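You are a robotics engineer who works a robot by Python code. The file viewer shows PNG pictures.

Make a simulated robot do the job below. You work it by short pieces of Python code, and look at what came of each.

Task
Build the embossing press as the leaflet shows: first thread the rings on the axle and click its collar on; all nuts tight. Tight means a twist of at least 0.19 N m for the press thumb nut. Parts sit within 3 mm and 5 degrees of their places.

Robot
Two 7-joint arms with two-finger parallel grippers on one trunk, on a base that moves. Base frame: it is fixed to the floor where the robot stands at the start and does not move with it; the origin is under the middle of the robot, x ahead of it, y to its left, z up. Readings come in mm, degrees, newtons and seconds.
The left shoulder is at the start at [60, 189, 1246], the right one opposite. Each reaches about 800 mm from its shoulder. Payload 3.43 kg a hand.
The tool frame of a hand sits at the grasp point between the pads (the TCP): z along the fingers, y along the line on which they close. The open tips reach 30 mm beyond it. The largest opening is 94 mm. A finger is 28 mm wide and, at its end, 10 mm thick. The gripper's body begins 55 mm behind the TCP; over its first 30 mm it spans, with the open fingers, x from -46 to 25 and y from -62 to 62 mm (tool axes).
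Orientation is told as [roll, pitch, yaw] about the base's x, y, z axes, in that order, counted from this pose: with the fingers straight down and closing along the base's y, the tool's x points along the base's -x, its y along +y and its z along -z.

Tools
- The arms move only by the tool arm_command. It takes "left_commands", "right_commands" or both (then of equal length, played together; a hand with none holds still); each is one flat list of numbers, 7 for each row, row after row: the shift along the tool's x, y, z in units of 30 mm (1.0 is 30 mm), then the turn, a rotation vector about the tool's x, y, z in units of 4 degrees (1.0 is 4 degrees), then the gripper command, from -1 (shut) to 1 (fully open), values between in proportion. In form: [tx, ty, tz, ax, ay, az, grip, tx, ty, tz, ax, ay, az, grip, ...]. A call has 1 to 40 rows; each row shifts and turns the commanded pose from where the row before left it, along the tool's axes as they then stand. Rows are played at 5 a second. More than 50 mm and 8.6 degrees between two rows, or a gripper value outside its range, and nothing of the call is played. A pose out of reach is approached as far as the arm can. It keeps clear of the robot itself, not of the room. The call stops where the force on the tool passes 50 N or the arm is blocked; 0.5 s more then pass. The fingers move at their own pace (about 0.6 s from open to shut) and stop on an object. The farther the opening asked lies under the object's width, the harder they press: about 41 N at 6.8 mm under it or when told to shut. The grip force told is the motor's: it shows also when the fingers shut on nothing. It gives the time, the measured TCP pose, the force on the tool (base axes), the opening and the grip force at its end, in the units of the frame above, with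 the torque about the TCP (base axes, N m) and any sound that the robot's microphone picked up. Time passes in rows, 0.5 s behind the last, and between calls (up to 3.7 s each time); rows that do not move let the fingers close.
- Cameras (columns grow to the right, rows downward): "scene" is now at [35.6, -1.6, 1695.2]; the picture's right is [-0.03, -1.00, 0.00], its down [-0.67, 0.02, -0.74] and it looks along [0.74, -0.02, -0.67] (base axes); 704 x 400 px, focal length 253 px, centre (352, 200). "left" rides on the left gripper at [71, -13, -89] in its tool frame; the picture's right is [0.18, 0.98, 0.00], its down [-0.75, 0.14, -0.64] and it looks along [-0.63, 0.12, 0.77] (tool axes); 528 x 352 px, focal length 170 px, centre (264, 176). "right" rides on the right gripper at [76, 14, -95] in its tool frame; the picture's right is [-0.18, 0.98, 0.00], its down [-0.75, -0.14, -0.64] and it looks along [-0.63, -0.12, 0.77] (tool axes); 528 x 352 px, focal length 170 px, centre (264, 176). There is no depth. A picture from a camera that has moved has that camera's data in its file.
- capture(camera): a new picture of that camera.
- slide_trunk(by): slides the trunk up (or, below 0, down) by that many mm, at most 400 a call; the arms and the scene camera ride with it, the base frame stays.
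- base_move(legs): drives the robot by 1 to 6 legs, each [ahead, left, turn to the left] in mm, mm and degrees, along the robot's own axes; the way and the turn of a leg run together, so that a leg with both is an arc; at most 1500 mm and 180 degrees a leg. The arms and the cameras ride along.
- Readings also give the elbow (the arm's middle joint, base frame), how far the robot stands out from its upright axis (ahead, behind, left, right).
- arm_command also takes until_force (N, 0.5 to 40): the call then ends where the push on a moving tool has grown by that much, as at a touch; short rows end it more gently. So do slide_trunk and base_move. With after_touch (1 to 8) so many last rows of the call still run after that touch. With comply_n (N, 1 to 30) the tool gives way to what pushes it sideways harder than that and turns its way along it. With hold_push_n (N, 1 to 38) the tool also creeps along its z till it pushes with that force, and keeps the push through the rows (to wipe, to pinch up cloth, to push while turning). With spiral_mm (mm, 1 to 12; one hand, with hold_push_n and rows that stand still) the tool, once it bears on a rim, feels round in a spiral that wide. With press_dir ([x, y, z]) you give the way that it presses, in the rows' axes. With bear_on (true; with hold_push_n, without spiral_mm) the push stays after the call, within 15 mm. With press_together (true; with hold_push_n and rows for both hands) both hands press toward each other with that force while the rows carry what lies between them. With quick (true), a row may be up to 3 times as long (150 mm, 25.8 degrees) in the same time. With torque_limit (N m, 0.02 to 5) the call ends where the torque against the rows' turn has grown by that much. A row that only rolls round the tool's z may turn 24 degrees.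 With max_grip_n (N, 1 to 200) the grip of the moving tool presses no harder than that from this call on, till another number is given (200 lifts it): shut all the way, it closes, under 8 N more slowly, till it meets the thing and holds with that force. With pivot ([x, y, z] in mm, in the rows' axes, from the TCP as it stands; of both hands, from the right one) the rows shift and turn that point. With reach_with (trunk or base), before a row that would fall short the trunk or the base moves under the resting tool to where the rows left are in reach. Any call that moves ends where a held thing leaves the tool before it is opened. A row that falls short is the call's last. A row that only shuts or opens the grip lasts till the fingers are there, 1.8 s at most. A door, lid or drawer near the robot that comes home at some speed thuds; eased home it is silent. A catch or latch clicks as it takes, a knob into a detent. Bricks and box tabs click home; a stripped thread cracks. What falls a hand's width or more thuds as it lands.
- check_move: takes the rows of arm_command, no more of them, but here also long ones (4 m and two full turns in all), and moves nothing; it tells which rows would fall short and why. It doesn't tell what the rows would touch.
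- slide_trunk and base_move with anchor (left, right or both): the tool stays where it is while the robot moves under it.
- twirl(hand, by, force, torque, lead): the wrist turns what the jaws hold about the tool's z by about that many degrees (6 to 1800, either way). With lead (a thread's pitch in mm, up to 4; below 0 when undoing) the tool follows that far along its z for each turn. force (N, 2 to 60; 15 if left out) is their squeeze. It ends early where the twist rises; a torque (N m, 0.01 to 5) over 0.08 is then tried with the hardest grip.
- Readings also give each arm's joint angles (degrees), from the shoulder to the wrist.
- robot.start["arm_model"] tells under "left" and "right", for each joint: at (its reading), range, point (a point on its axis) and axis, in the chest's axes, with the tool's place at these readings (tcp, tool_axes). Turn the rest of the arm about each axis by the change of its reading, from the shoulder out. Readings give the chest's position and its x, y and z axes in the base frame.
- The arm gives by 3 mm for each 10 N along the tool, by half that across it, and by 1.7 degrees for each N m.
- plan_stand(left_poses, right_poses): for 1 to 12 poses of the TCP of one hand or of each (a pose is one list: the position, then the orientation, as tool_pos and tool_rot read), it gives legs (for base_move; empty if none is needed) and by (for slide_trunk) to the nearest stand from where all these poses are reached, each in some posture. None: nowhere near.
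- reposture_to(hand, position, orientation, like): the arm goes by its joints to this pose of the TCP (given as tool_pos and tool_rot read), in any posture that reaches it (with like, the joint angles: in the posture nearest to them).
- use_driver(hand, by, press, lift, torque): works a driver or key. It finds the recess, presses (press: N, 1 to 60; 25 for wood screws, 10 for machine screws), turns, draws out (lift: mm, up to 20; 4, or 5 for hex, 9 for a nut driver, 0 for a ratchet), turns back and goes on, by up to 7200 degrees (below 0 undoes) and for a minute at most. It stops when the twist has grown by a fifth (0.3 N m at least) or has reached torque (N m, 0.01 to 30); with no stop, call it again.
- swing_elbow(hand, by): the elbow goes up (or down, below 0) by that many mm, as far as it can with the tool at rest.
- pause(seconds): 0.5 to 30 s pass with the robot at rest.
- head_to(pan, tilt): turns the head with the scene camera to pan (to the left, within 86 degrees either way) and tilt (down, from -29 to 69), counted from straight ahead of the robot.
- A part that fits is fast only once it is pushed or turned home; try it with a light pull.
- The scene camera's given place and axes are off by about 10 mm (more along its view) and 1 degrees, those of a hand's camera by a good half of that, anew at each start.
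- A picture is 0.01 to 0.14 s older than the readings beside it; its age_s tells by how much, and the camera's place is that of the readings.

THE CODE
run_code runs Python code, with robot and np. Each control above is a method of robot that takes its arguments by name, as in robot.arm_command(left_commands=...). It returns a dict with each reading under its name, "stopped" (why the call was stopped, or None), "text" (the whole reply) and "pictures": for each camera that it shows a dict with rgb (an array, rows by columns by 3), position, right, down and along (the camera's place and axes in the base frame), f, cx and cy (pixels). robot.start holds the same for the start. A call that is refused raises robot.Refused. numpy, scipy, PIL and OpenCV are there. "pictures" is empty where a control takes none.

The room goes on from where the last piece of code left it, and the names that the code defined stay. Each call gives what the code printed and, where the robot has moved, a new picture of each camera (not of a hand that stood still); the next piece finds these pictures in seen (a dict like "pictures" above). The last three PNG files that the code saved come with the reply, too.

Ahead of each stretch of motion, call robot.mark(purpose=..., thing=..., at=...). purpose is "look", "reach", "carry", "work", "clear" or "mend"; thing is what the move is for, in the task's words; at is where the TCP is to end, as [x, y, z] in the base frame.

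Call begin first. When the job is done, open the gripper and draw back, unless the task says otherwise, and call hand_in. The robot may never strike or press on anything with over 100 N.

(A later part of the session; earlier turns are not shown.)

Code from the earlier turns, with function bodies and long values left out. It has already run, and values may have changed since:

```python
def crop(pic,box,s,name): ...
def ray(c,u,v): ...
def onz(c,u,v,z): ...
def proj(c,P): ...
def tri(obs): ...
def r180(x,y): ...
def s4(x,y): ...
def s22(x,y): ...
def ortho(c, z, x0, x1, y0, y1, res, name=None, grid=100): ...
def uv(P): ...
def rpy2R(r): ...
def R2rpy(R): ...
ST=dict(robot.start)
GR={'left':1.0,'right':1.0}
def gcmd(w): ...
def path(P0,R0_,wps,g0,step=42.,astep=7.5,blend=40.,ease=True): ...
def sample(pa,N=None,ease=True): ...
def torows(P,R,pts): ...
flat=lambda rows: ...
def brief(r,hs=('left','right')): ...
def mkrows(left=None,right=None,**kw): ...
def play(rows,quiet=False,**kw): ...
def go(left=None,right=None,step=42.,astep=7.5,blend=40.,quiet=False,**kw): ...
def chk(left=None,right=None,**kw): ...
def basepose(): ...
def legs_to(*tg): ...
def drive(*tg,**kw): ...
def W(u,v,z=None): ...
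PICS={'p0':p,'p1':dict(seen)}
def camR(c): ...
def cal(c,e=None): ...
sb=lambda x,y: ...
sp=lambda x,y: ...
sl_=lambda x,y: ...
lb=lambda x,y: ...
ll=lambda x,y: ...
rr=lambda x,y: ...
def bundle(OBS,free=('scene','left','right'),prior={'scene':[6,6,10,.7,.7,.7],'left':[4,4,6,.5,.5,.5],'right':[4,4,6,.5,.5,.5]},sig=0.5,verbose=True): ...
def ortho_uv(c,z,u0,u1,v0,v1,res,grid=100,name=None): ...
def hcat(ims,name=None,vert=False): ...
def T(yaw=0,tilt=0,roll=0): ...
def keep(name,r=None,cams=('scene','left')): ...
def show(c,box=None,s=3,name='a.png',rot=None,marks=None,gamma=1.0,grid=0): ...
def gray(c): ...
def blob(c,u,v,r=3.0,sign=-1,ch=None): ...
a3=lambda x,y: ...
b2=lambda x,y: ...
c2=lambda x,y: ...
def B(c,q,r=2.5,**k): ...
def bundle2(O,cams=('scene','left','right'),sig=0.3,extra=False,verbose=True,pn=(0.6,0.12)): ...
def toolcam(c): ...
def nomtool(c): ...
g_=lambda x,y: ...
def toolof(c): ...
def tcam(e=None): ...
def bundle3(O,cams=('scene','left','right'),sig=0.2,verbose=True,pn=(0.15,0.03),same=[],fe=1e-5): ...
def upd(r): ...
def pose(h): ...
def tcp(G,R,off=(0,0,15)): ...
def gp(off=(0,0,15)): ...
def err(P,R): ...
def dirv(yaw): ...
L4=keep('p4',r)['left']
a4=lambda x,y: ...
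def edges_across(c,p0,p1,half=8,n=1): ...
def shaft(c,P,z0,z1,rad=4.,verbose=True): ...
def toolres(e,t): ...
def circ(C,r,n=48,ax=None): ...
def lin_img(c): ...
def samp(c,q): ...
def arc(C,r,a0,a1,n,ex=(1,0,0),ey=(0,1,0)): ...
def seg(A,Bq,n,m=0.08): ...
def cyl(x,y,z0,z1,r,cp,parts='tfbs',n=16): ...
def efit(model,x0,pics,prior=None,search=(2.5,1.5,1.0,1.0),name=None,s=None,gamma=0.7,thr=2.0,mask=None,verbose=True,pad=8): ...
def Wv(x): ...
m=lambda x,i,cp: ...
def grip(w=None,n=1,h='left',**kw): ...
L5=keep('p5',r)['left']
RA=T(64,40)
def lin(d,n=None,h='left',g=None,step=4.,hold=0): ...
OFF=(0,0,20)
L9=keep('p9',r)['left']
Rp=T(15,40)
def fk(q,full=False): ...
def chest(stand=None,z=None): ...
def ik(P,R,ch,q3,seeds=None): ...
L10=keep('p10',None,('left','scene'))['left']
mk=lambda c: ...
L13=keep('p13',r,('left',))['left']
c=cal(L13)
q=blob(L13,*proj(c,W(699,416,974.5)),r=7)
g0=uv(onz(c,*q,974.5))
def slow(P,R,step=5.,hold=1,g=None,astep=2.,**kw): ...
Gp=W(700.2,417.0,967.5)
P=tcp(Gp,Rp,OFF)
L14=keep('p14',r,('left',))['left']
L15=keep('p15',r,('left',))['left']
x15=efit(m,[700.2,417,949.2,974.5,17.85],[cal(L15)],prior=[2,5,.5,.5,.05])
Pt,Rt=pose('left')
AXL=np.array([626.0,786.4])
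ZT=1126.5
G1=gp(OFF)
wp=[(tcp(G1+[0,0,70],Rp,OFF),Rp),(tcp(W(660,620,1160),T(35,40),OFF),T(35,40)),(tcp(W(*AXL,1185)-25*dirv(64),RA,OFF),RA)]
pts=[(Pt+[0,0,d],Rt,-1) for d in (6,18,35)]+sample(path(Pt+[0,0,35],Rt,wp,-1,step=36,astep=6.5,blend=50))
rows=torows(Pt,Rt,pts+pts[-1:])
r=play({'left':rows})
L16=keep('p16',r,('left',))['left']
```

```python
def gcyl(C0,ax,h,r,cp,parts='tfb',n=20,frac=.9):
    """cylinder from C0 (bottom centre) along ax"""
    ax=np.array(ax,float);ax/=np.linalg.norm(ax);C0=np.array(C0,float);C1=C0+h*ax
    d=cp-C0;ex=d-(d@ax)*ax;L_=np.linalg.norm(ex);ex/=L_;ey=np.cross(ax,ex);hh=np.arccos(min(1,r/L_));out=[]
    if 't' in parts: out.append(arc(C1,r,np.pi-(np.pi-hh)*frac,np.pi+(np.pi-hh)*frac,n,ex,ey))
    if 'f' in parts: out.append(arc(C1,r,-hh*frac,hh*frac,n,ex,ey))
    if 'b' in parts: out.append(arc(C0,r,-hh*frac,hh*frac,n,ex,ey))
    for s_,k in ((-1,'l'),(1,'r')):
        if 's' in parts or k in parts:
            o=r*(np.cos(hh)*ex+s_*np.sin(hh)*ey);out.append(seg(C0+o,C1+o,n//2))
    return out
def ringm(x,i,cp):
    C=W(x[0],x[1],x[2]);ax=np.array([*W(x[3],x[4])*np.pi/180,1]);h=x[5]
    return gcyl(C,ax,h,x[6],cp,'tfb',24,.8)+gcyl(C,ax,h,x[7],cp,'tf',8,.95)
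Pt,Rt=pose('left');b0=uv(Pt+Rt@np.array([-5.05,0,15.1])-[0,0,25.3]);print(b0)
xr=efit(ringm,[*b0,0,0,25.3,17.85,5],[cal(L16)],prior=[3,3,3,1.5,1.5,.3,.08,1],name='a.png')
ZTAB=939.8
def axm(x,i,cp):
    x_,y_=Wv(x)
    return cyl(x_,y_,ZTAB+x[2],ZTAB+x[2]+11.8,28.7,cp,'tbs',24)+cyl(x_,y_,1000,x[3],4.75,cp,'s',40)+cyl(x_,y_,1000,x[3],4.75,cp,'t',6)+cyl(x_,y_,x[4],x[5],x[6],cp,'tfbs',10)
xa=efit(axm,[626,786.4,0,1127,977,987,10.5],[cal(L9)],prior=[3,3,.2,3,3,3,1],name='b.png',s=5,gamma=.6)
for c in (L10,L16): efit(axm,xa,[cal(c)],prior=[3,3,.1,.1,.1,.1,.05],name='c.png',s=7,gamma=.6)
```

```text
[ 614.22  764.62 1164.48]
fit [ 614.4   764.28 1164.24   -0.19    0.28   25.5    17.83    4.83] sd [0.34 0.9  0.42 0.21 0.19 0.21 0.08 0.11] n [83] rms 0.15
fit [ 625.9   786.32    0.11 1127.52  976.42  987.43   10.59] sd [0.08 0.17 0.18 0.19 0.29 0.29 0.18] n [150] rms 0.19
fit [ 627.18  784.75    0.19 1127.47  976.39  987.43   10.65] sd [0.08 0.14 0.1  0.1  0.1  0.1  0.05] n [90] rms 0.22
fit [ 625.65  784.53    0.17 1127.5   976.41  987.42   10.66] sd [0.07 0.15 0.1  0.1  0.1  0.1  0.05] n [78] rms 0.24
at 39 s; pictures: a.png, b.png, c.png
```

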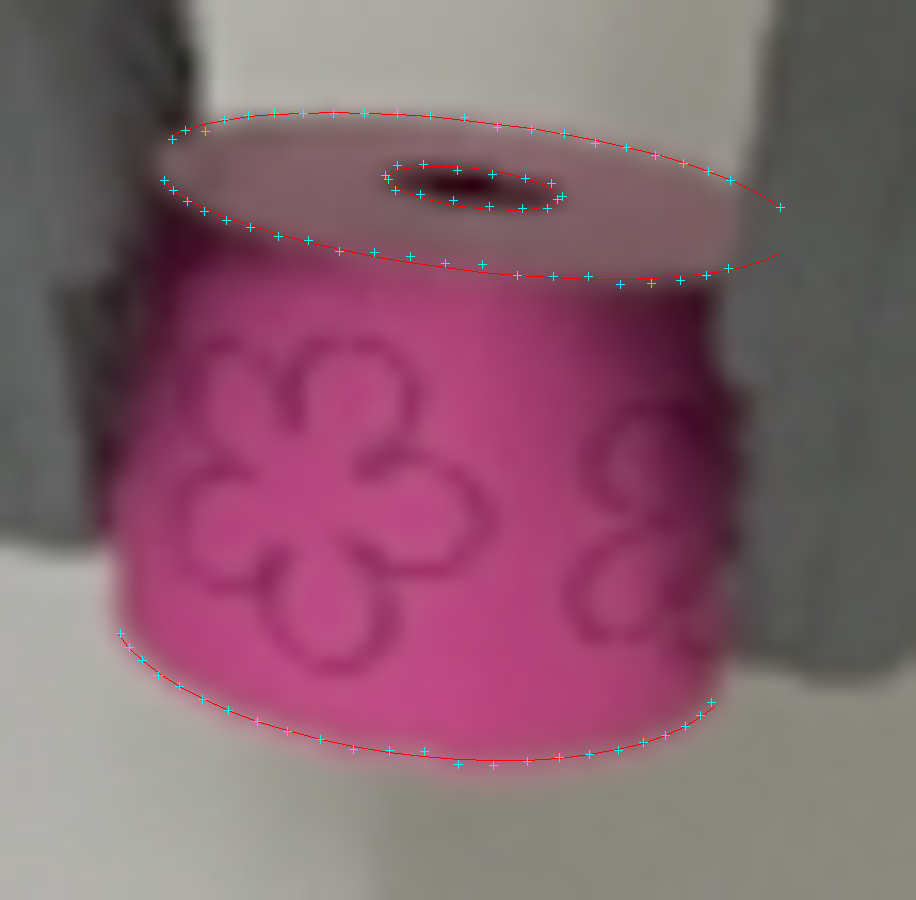

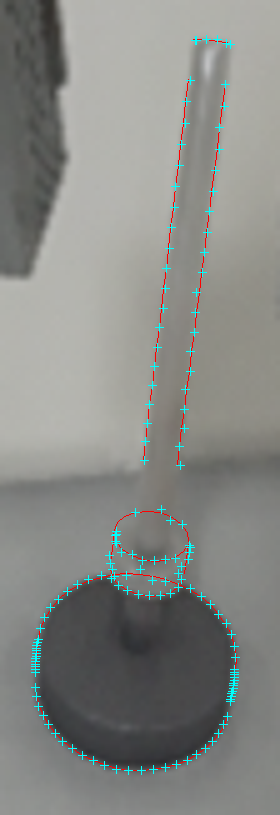

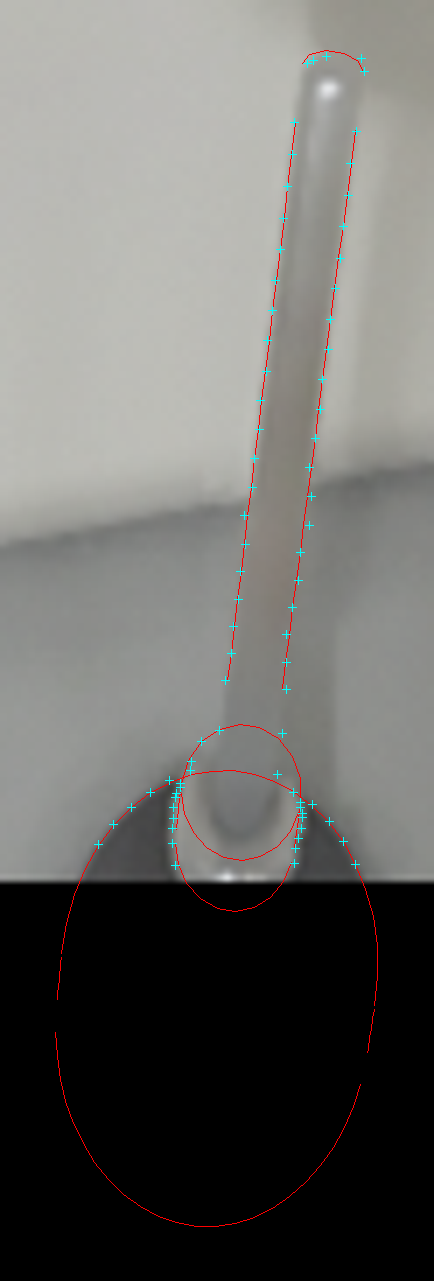

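```python
Pt,Rt=pose('left');RB=Rt.T@(W(614.3,764.4,1164.3)-Pt);print('ring bottom in tool',RB)
P=tcp(W(625.9,785.1,1137.5),Rt,RB)
r=slow(P,Rt,step=9,hold=2)
L17=keep('p17',r,('left',))['left']
def fl(q): return np.array([q[0]*np.cos(np.radians(64))+q[1]*np.sin(np.radians(64)),-q[0]*np.sin(np.radians(64))+q[1]*np.cos(np.radians(64))])
def axm2(x,i,cp):
    x_,y_=Wv(x)
    return cyl(x_,y_,ZTAB+x[2],ZTAB+x[2]+11.8,28.7,cp,'tbs',24)+cyl(x_,y_,1040+x[2],1127.5+x[2],4.75,cp,'s',40)+cyl(x_,y_,976.4+x[2],987.4+x[2],10.6,cp,'tfbs',10)
def hover_check(c,h=25.4,r_=17.85,axm_=axm2):
    Pt,Rt=toolof(c);b0=uv(Pt+Rt@RB)
    xr=efit(ringm,[*b0,0,0,h,r_,4.9],[cal(c)],prior=[.7,.7,.7,1.5,1.5,.3,.08,.3],name='a.png')
    xa=efit(axm_,[*AXL,0],[cal(c)],prior=[3,3,.1],name='b.png',s=6,gamma=.6)
    o=[shaft(c,Wv(xa),z0,z0+12,4.75,False)[0] for z0 in (1085,1098,1110)]
    print('ring pred',fl(b0),b0[2],'ring fit',fl(xr),xr[2],'axle',fl(xa),'shaft offs',np.round(o,2),'tool',Rt.T@(W(*xr[:3])-Pt))
    return xr,xa
xr,xa=hover_check(L17)
show(L17,(230,90,305,180),10,'c.png',marks=[(proj(cal(L17),circ(W(*xa[:2],1127.5),4.75)),),(proj(cal(L17),circ(W(*xr[:2],1127.5),4.9)),(0,255,0))])
```

```text
ring bottom in tool [11.46 -0.16 34.51]
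t 40.0 stopped: None
  left [773.4, 620.0, 1171.5] [0.0, -39.9, 51.3] F [0.4, 0.9, -0.3] T [-0.01, -0.01, 0.04] w 33.4 gf 40.6 q [66.8, 38.6, 14.8, 106.9, -5.4, -20.4, 2.8]
  | left joints allow a turn about the tool's z of: [170.0, -170.0]
  | stops so far: 1, the hardest at 56 N
  miss uvz [-0.81  0.16 -0.18] deg [ 0.1   0.04 -0.1 ] | reading-cam [ 1.64 -0.96  0.38]
fit [ 625.19  785.38 1137.18   -0.06    0.06   25.53   17.82    4.83] sd [0.21 0.51 0.25 0.21 0.18 0.13 0.07 0.1 ] n [86] rms 0.17
fit [625.46 786.21   0.02] sd [0.07 0.15 0.1 ] n [68] rms 0.22
ring pred [ 979.84 -217.56] 1137.332583049805 ring fit [ 979.96 -217.63] 1137.1837700693443 axle [ 980.82 -217.51] shaft offs [-0.05 -0.12  0.03] tool [11.46 -0.23 34.7 ]
at 40 s; pictures: scene, left, a.png, b.png, c.png
```

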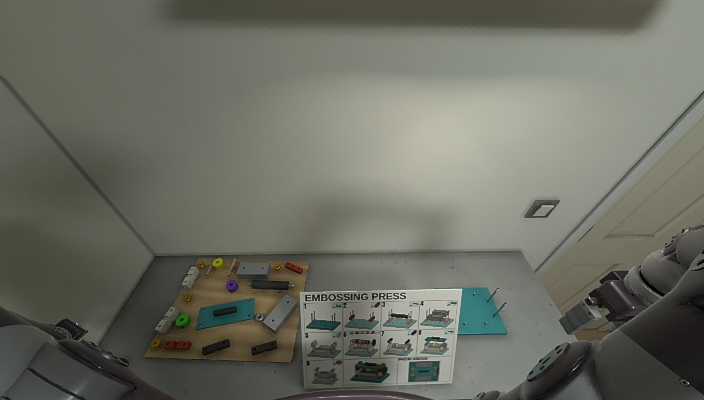

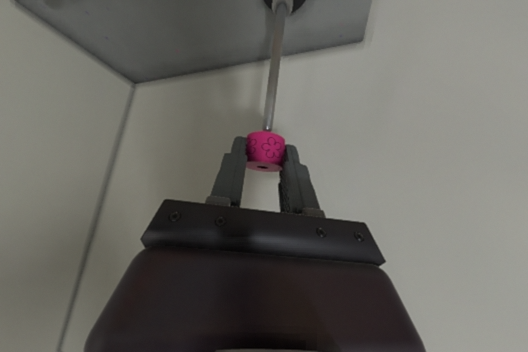

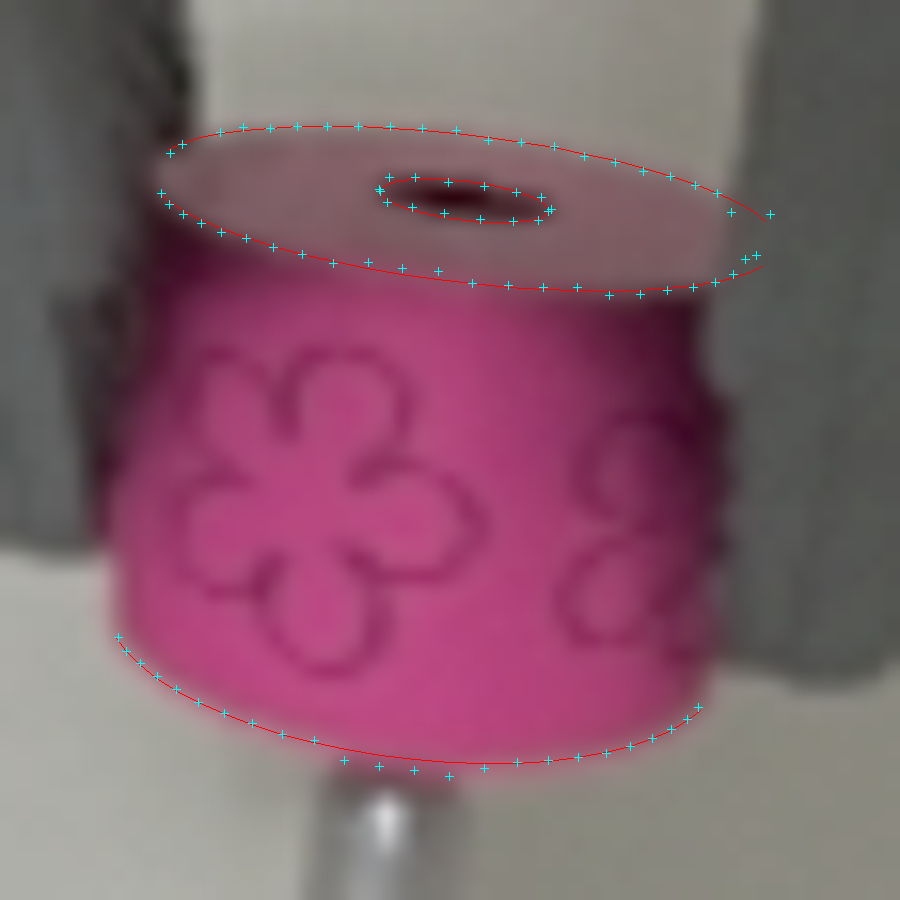

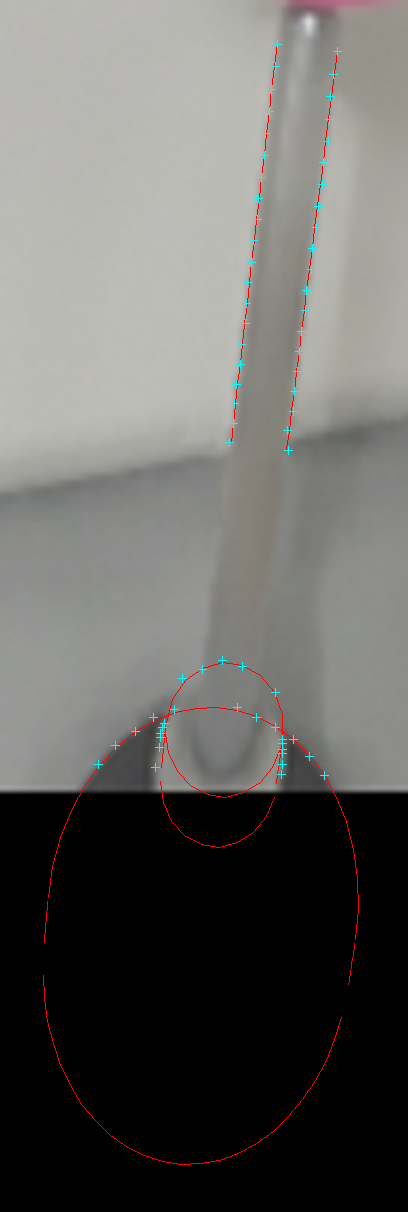

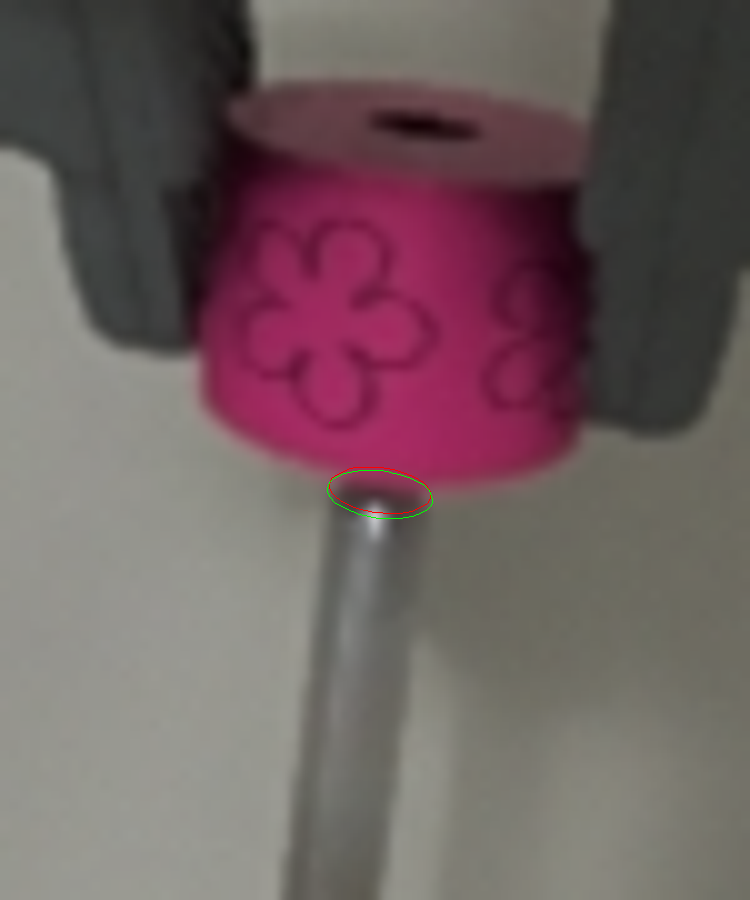

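```python
def rb(): 
    Pt,Rt=pose('left');q=uv(Pt+Rt@RB);return np.array([*fl(q),q[2]])
rows=lin(0.4*dirv(64)+0.1*dirv(154)+[0,0,-5],2)+lin([0,0,-20],10,hold=1)
r=play({'left':rows},until_force=3.0);print(rb())
L18=keep('p18',r,('left',))['left']
show(L18,(230,0,320,180),5.5,'c.png',marks=[(proj(cal(L18),np.array([W(*AXL,987),W(*AXL,1127.5)])),)])
```

```text
t 43.0 stopped: None
  left [773.3, 621.0, 1146.1] [0.0, -39.9, 51.3] F [0.1, 0.2, -0.6] T [-0.01, -0.01, 0.01] w 33.4 gf 40.9 q [66.9, 42.1, 16.1, 104.8, -4.8, -23.1, 2.2]
  | left joints allow a turn about the tool's z of: [170.0, -170.0]
  | stops so far: 1, the hardest at 56 N
[ 981.2  -218.2  1113.04]
at 43 s; pictures: scene, left, c.png
```

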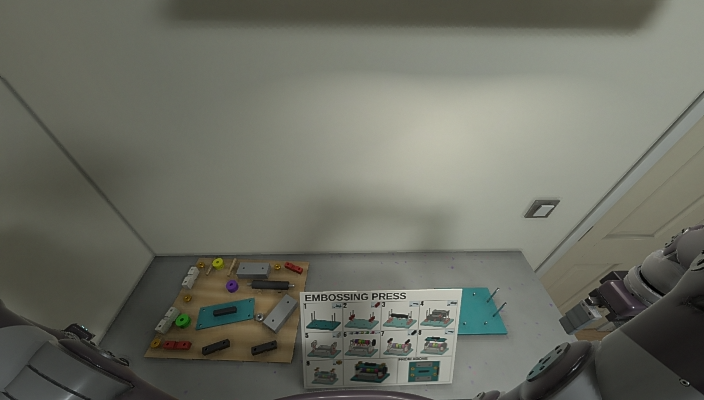

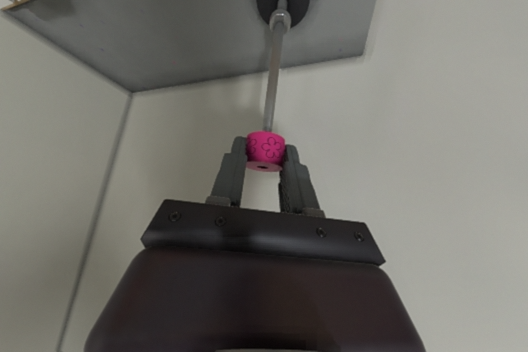

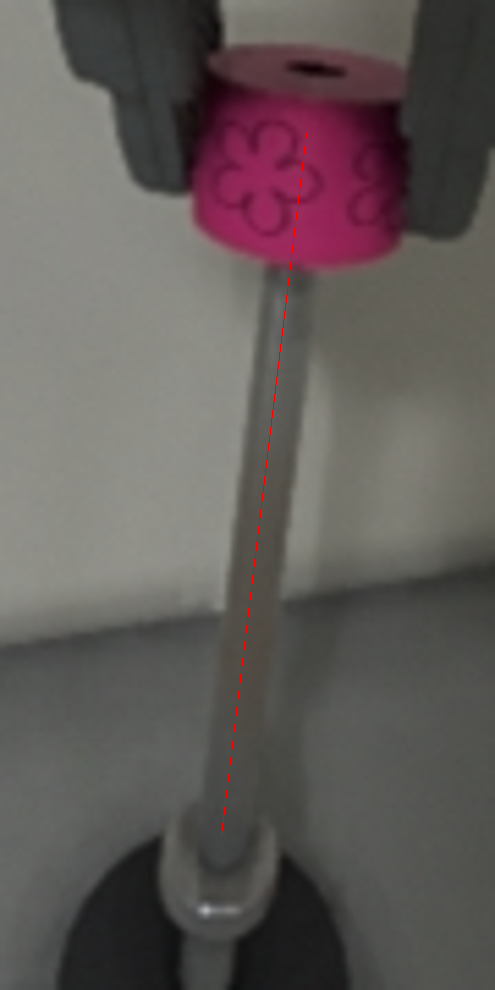

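```python
r=play({'left':lin([0,0,-120],24)+lin([0,0,-10],5)},until_force=4.0);print(rb())
L19=keep('p19',r,('left',))['left']
show(L19,(210,60,330,215),6,'c.png',marks=[(proj(cal(L19),np.array([W(*AXL,950),W(*AXL,1127.5)])),)])
```

```text
t 49.3 stopped: None
  left [772.6, 619.9, 1017.9] [0.0, -40.2, 51.3] F [0.2, 0.6, 1.8] T [0.0, -0.03, -0.02] w 33.4 gf 41.1 q [66.8, 62.5, 20.3, 90.0, -3.4, -33.0, 0.7]
  | left joints allow a turn about the tool's z of: [170.0, -170.0]
  | stops so far: 1, the hardest at 56 N
[ 978.65 -218.85  984.29]
at 49 s; pictures: scene, left, c.png
```

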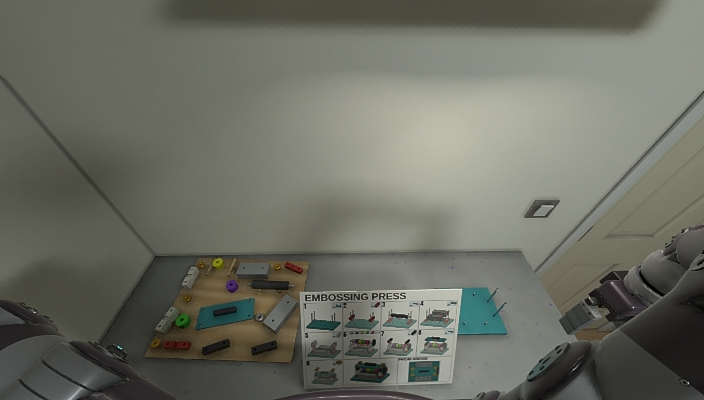

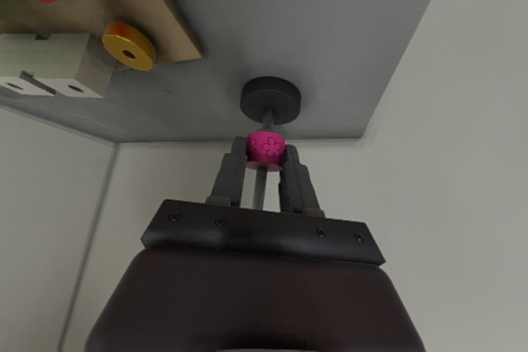

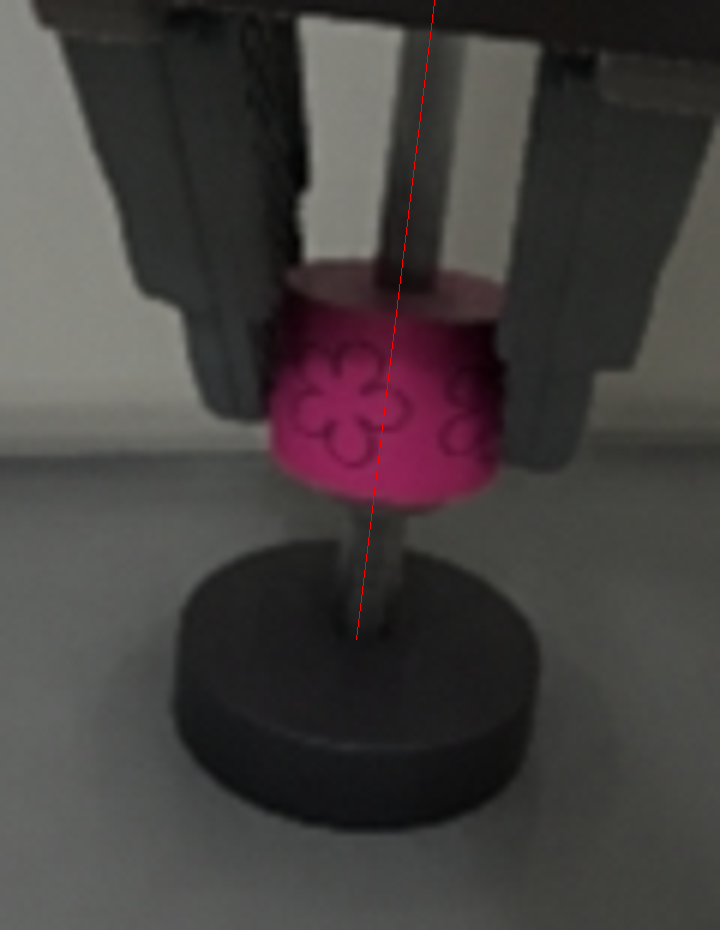

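```python
xw=efit(m,[625.5,783.5,939.8,951.6,28.7],[cal(L19)],prior=[10,10,1,1,.1]);print(fl(xw))
def away(wps,w=48,back=48,up=12,yaw=64,step=36,purpose=None):
    Pt,Rt=pose('left');g=gcmd(w);d=dirv(yaw)
    pts=[(Pt,Rt,g),(Pt-3*d,Rt,g),(Pt-14*d+[0,0,2],Rt,g),(Pt-32*d+[0,0,6],Rt,g)]
    pts+=sample(path(pts[-1][0],Rt,[(Pt-(back+12)*d+[0,0,up],Rt)]+wps,g,step=step,astep=6.5,blend=25))
    rows=torows(Pt,Rt,pts+pts[-1:]);t_=robot.check_move(left_commands=flat(rows[:40]))['text'];print(t_,len(rows))
    assert t_.startswith('every')
    if purpose:
        robot.mark(purpose='clear',thing=purpose[0],at=list(map(float,pts[3][0])))
    r=play({'left':rows}) if not purpose else None
    return r,rows
def leave(wps,thing0,thing1,at,w=48,yaw=64,step=36):
    """open, back out of the axle, then on to the next thing"""
    Pt,Rt=pose('left');g=gcmd(w);d=dirv(yaw)
    pts=[(Pt,Rt,g),(Pt-4*d,Rt,g),(Pt-18*d+[0,0,3],Rt,g),(Pt-40*d+[0,0,9],Rt,g),(Pt-55*d+[0,0,16],Rt,g)]
    p2=sample(path(pts[-1][0],Rt,wps,g,step=step,astep=6.5,blend=40))
    t_=robot.check_move(left_commands=flat(torows(Pt,Rt,pts+p2)[:40]))['text'];print(t_);assert t_.startswith('every')
    rows=torows(Pt,Rt,pts+p2+p2[-1:])
    robot.mark(purpose='clear',thing=thing0,at=list(map(float,pts[-1][0])))
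    r=play({'left':rows[:5]},quiet=True);assert not r['stopped'],r['text']
    keep('back_'+thing0,r,('left',))
    robot.mark(purpose='reach',thing=thing1,at=list(map(float,at)))
    r=play({'left':rows[5:]});err(*wps[-1][:2]);return r
Rg=T(50,40);Gg=W(752.5,646.2,967.5)
r=leave([(tcp(W(680,675,1050),T(56,40),OFF),T(56,40)),(tcp(Gg+[0,0,46],Rg,OFF),Rg)],'pink ring','green ring',tcp(Gg,Rg,OFF))
L20=keep('p20',r,('left',))['left']
def findring(c,g0,zt=974.5,name='a.png'):
    cc=cal(c);q=blob(c,*proj(cc,W(g0[0],g0[1],zt)),r=7);g=uv(onz(cc,*q,zt));print('hole',g)
    return efit(m,[g[0],g[1],949.2,zt,17.85],[cc],prior=[5,5,.3,.5,.05],name=name)
xg=findring(L20,(752.5,646.2))
show(L20,(130,0,400,190),5,'b.png')
```

```text
fit [626.14 785.09 940.44 952.74  28.76] sd [0.17 0.46 0.36 0.31 0.09] n [91] rms 0.13
[ 980.11 -218.61]
every row is in reach
t 52.9 stopped: None
  left [865.3, 460.8, 1026.4] [0.1, -39.8, 38.0] F [0.5, -0.1, -0.1] T [-0.01, 0.02, 0.01] w 48.5 gf 0.1 q [42.2, 56.4, 25.5, 97.3, 8.7, -39.2, -0.3]
  | left joints allow a turn about the tool's z of: [170.0, -170.0]
  | stops so far: 1, the hardest at 56 N
  miss uvz [ 1.76  1.04 -1.16] deg [0.13 0.2  0.5 ] | reading-cam [-0.97 -0.02 -1.26]
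hole [753.31 645.17 974.5 ]
fit [753.03 645.05 949.1  974.68  17.84] sd [0.17 0.25 0.23 0.17 0.04] n [94] rms 0.21
at 53 s; pictures: scene, left, a.png, b.png
```

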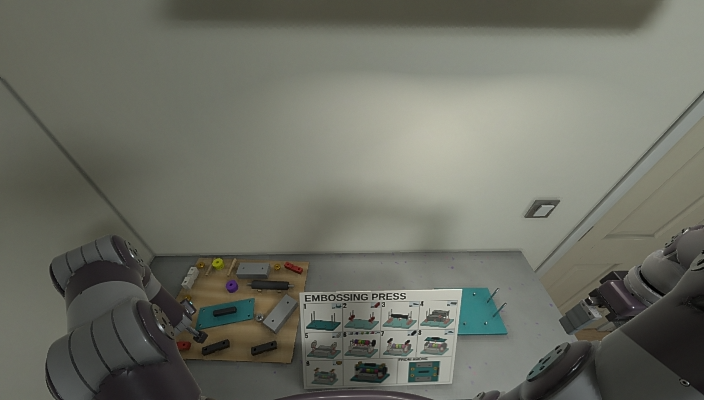

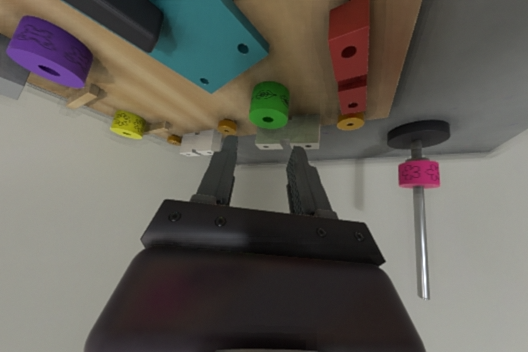

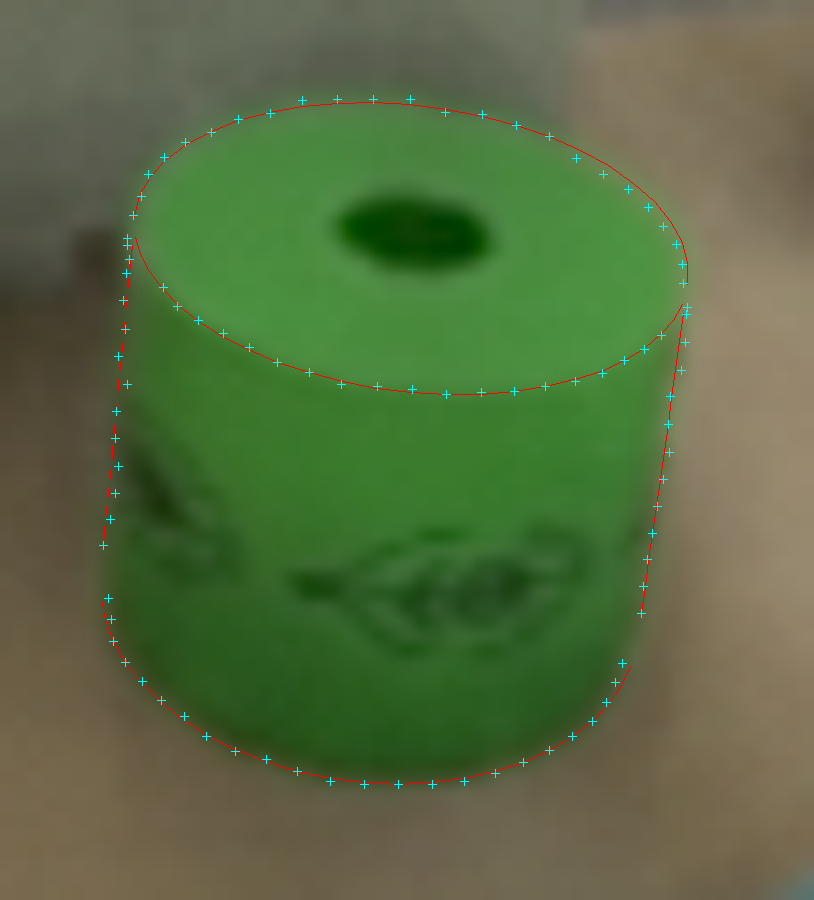

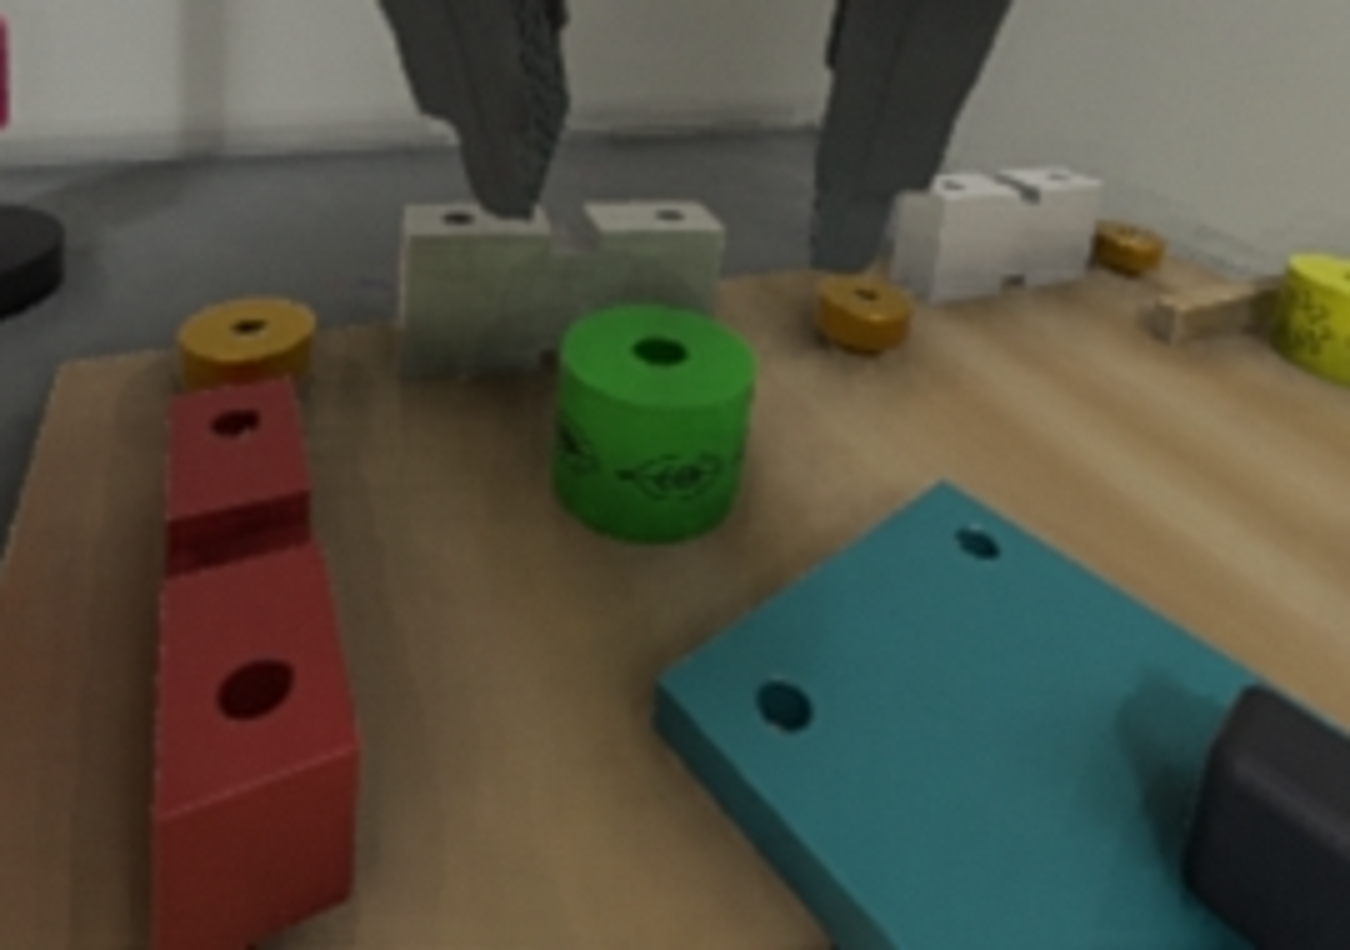

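```python
def pick_ring(xy,R,zg=967.5,zb=949.2,tag='g'):
    global RB
    P=tcp(W(xy[0],xy[1],zg),R,OFF)
    r=slow(P,R,until_force=5.0);assert not r['stopped']
    r=grip();c=keep('pick_'+tag,r,('left',))['left']
    Pt,Rt=pose('left');RB=Rt.T@(W(xy[0],xy[1],zb)-Pt);RB[1]=-0.2;print('RB',RB)
    return c
def to_axle(thing,via,zend,gap=12):
    robot.mark(purpose='carry',thing=thing,at=list(map(float,tcp(W(*AXL,zend),RA,RB))))
    Pt,Rt=pose('left')
    wp=via+[(tcp(W(*AXL,1127.5+gap+26)-22*dirv(64),RA,RB),RA)]
    pts=[(Pt+[0,0,d],Rt,-1) for d in (6,18,35)]+sample(path(Pt+[0,0,35],Rt,wp,-1,step=36,astep=6.5,blend=50))
    Pe=tcp(W(*AXL,1127.5+gap),RA,RB);P1=pts[-1][0]
    pts+=[(P1+(Pe-P1)*s_,RA,-1) for s_ in (.35,.65,.88,1,1)]
    rows=torows(Pt,Rt,pts);t_=robot.check_move(left_commands=flat(rows))['text'];print(t_,len(rows));assert t_.startswith('every')
    r=play({'left':rows});err(Pe,RA)
    return keep('hover_'+thing,r,('left',))['left']
xa20=efit(axm2,[626,785.5,0],[cal(L20)],prior=[3,3,.1]);print(fl(xa20))
c=pick_ring(xg,Rg,tag='green');assert 31<ST['left_grip_width']<36
AXL=np.array([626.1,785.4])
L21=to_axle('green ring',[(tcp(W(720,660,1090),T(54,40),OFF),T(54,40))],1010)
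def axm3(x,i,cp):
    x_,y_=Wv(x)
    return cyl(x_,y_,1040+x[2],1127.5+x[2],4.75,cp,'s',40)+cyl(x_,y_,ZTOP-25.3+x[2],ZTOP+x[2],17.85,cp,'tfbs',20)
ZTOP=984.6+25.3
xr,xa=hover_check(L21,axm_=axm3)
```

```text
fit [626.13 787.28   0.25] sd [0.05 0.23 0.08] n [145] rms 0.28
[ 982.08 -217.64]
t 55.0 stopped: None
  left [864.6, 459.3, 983.7] [-0.3, -40.0, 37.3] F [0.3, -0.5, 0.9] T [0.04, 0.02, 0.01] w 48.5 gf 0.0 q [42.6, 64.3, 26.4, 90.9, 6.5, -41.5, 0.7]
  | left joints allow a turn about the tool's z of: [170.0, -170.0]
  | stops so far: 1, the hardest at 56 N
  miss uvz [-0.01 -0.43  0.94] deg [-0.13 -0.19 -0.43] | reading-cam [ 0.1   0.76 -0.06]
t 55.6 stopped: None
  left [864.4, 459.2, 983.9] [-0.3, -39.9, 37.2] F [0.3, 0.3, 0.5] T [-0.04, -0.02, 0.01] w 34.6 gf 41.0 q [42.6, 64.2, 26.3, 91.0, 6.6, -41.4, 0.7]
  | left joints allow a turn about the tool's z of: [170.0, -170.0]
  | stops so far: 1, the hardest at 56 N
RB [12.1  -0.2  35.26]
every row is in reach 17
t 59.7 stopped: None
  left [772.6, 621.3, 1173.4] [-0.4, -39.8, 51.8] F [-0.3, 0.1, 0.1] T [-0.02, -0.01, 0.02] w 34.6 gf 40.9 q [67.0, 38.3, 14.7, 106.8, -6.1, -19.8, 3.8]
  | left joints allow a turn about the tool's z of: [170.0, -170.0]
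  | stops so far: 1, the hardest at 56 N
  miss uvz [-0.3   0.71 -0.41] deg [-0.17 -0.19 -0.06] | reading-cam [-0.02 -0.37 -0.48]
fit [ 625.92  786.13 1138.89    0.2     0.19   25.24   17.85    4.76] sd [0.21 0.5  0.25 0.21 0.18 0.13 0.07 0.1 ] n [86] rms 0.16
fit [626.06 784.61   0.01] sd [0.06 0.13 0.1 ] n [92] rms 0.22
ring pred [ 980.87 -218.03] 1139.0910452959463 ring fit [ 980.95 -217.96] 1138.8930399074945 axle [ 979.65 -218.75] shaft offs [0.1  0.03 0.1 ] tool [12.17 -0.13 35.46]
at 60 s; pictures: scene, left, a.png, b.png
```

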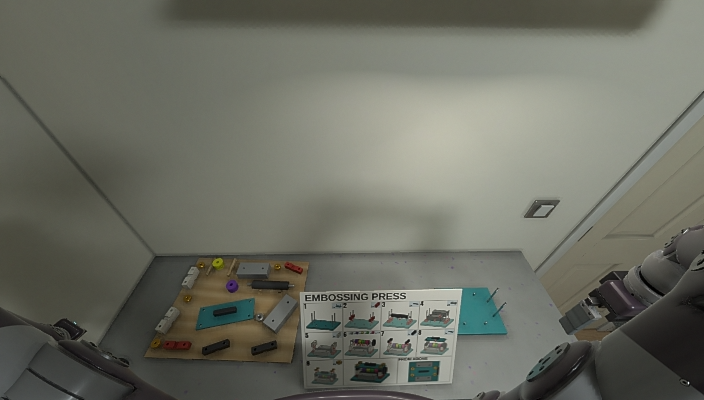

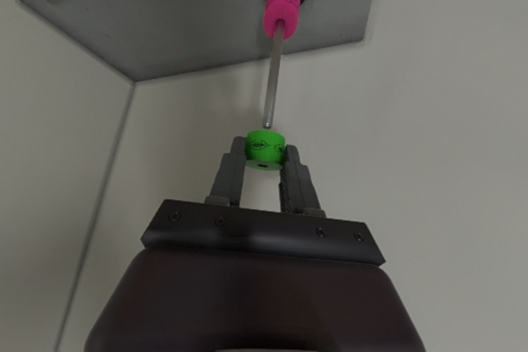

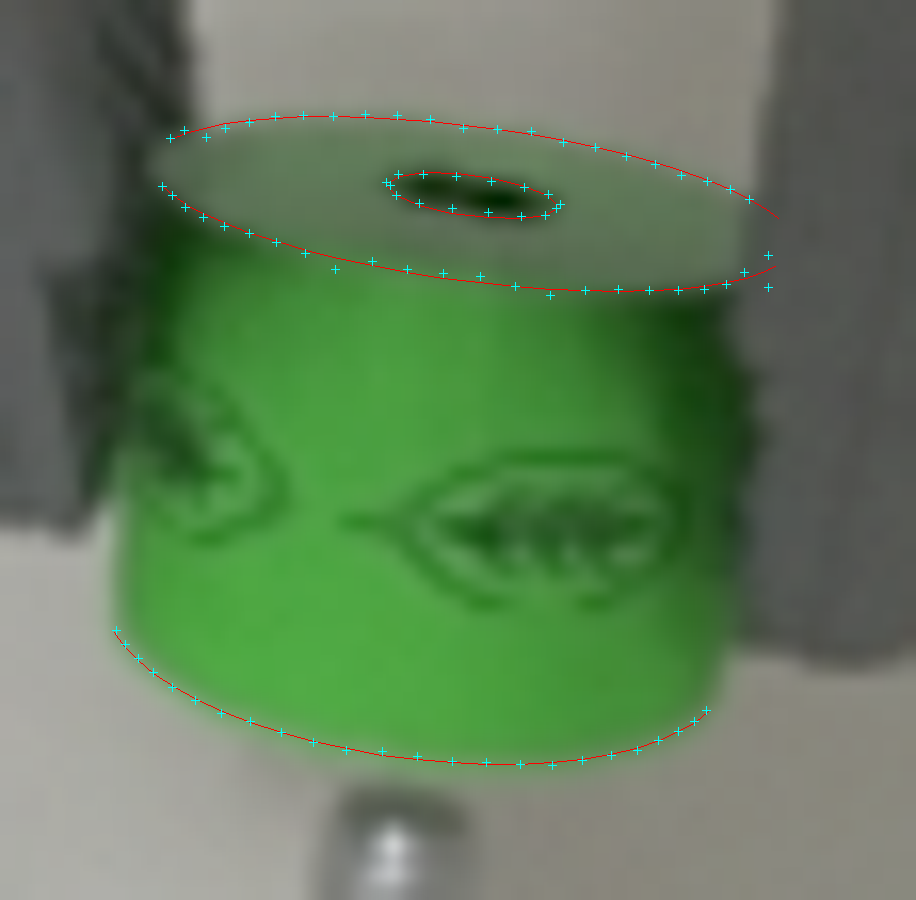

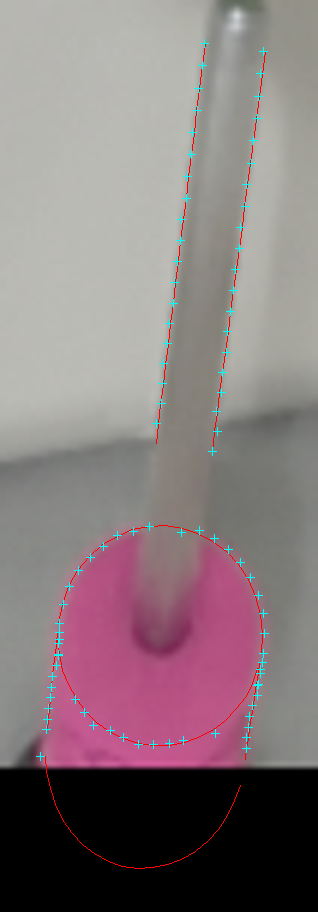

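```python
def thread(df,dl,zend,force=3.5):
    z=rb()[2];d=z-zend
    rows=lin(df*dirv(64)+dl*dirv(154)+[0,0,-5],2)+lin([0,0,-14],7)+lin([0,0,-(d-19-4)],step=5)+lin([0,0,-7],4)
    r=play({'left':rows},until_force=force);print(rb());return r
r=thread(-0.9,-0.7,1009.9)
L22=keep('p22',r,('left',))['left']
show(L22,(210,40,330,215),5.5,'c.png',marks=[(proj(cal(L22),np.array([W(*AXL,950),W(*AXL,1127.5)])),)])
```

```text
t 67.3 stopped: stopped in row 35 (left hand): the force on the tool changed by as much as was asked; the commanded pose now lies on the row's line, as far along as the tool got
  left [772.2, 619.3, 1045.3] [-0.3, -39.8, 51.8] F [-0.2, -0.3, 0.0] T [0.04, -0.01, 0.0] w 34.6 gf 41.3 q [66.9, 57.5, 20.3, 93.9, -3.8, -31.7, 1.3]
  | left joints allow a turn about the tool's z of: [170.0, -170.0]
  | stops so far: 1, the hardest at 56 N
  | stopped in row 35 (left hand): the force on the tool changed by as much as was asked; the commanded pose now lies on the row's line, as far along as the tool got
[ 978.13 -218.55 1010.07]
at 67 s; pictures: scene, left, c.png
```

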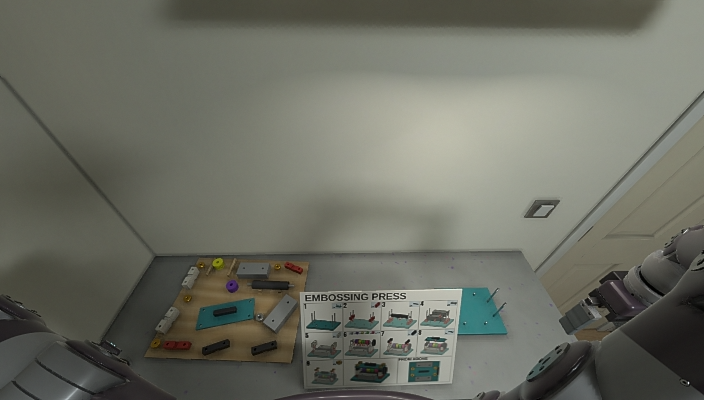

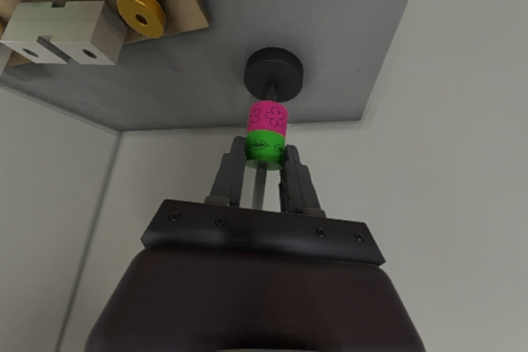

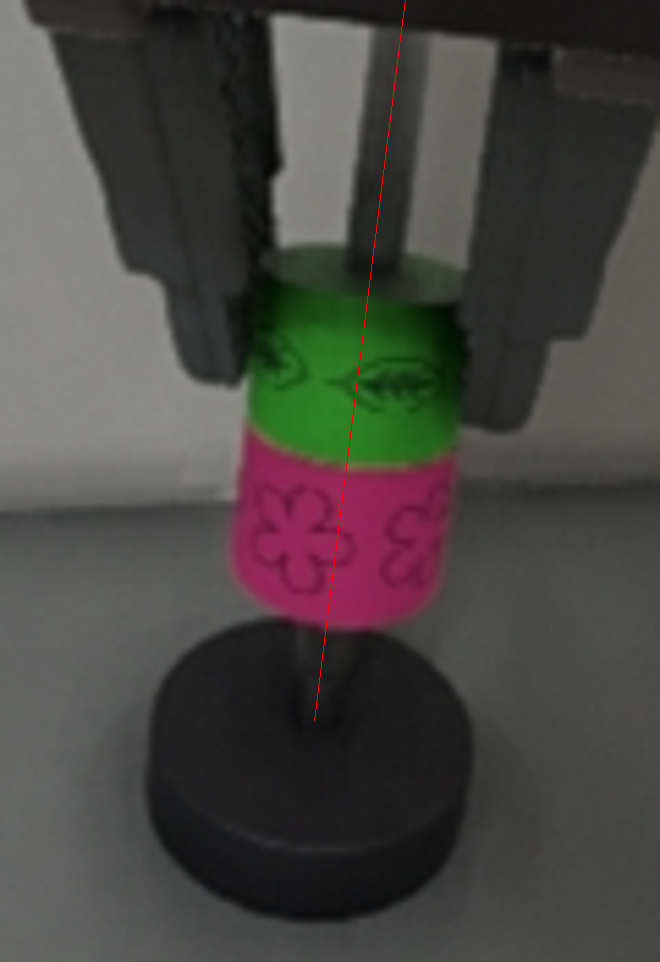

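```python
xw=efit(m,[625.8,784.5,939.8,952,28.7],[cal(L22)],prior=[10,10,.3,.3,.1]);print(fl(xw))
xy_=efit(m,[966.3,611.3,949.2,974.3,17.85],[cal(c) for c in (L5,L4)],prior=[5,5,.5,.5,.05])
# right rail, near end: top and bottom corner in L4
for q in [(1021,1066),(992,1054),(1153,911),(1133,898)]: print([uv(onz(cal(L4),*a4(*q),z))[:2] for z in (955,957,959)])
print(uv(onz(cal(L4),*a4(1012,1110),949.2)))
hcat([ortho_uv(cal(c),957,900,1020,520,700,0.25,20) for c in (L5,L4)],'a.png')
hcat([ortho_uv(cal(c),957,900,1020,520,700,0.25,20) for c in (L20,PICS['p10']['scene'])],'b.png')
```

```text
fit [625.52 784.09 939.84 952.04  28.74] sd [0.09 0.22 0.21 0.19 0.05] n [91] rms 0.15
[ 978.94 -218.49]
fit [965.56 611.62 947.97 973.95  17.9 ] sd [0.24 0.11 0.25 0.21 0.04] n [92, 89] rms 0.21
[array([924.61, 559.88]), array([922.49, 559.28]), array([920.38, 558.69])]
[array([922.58, 565.77]), array([920.48, 565.12]), array([918.39, 564.47])]
[array([997.85, 555.  ]), array([994.96, 554.46]), array([992.08, 553.92])]
[array([998.61, 560.62]), array([995.72, 560.02]), array([992.82, 559.42])]
[918.94 558.31 949.2 ]
at 67 s; pictures: a.png, b.png
```

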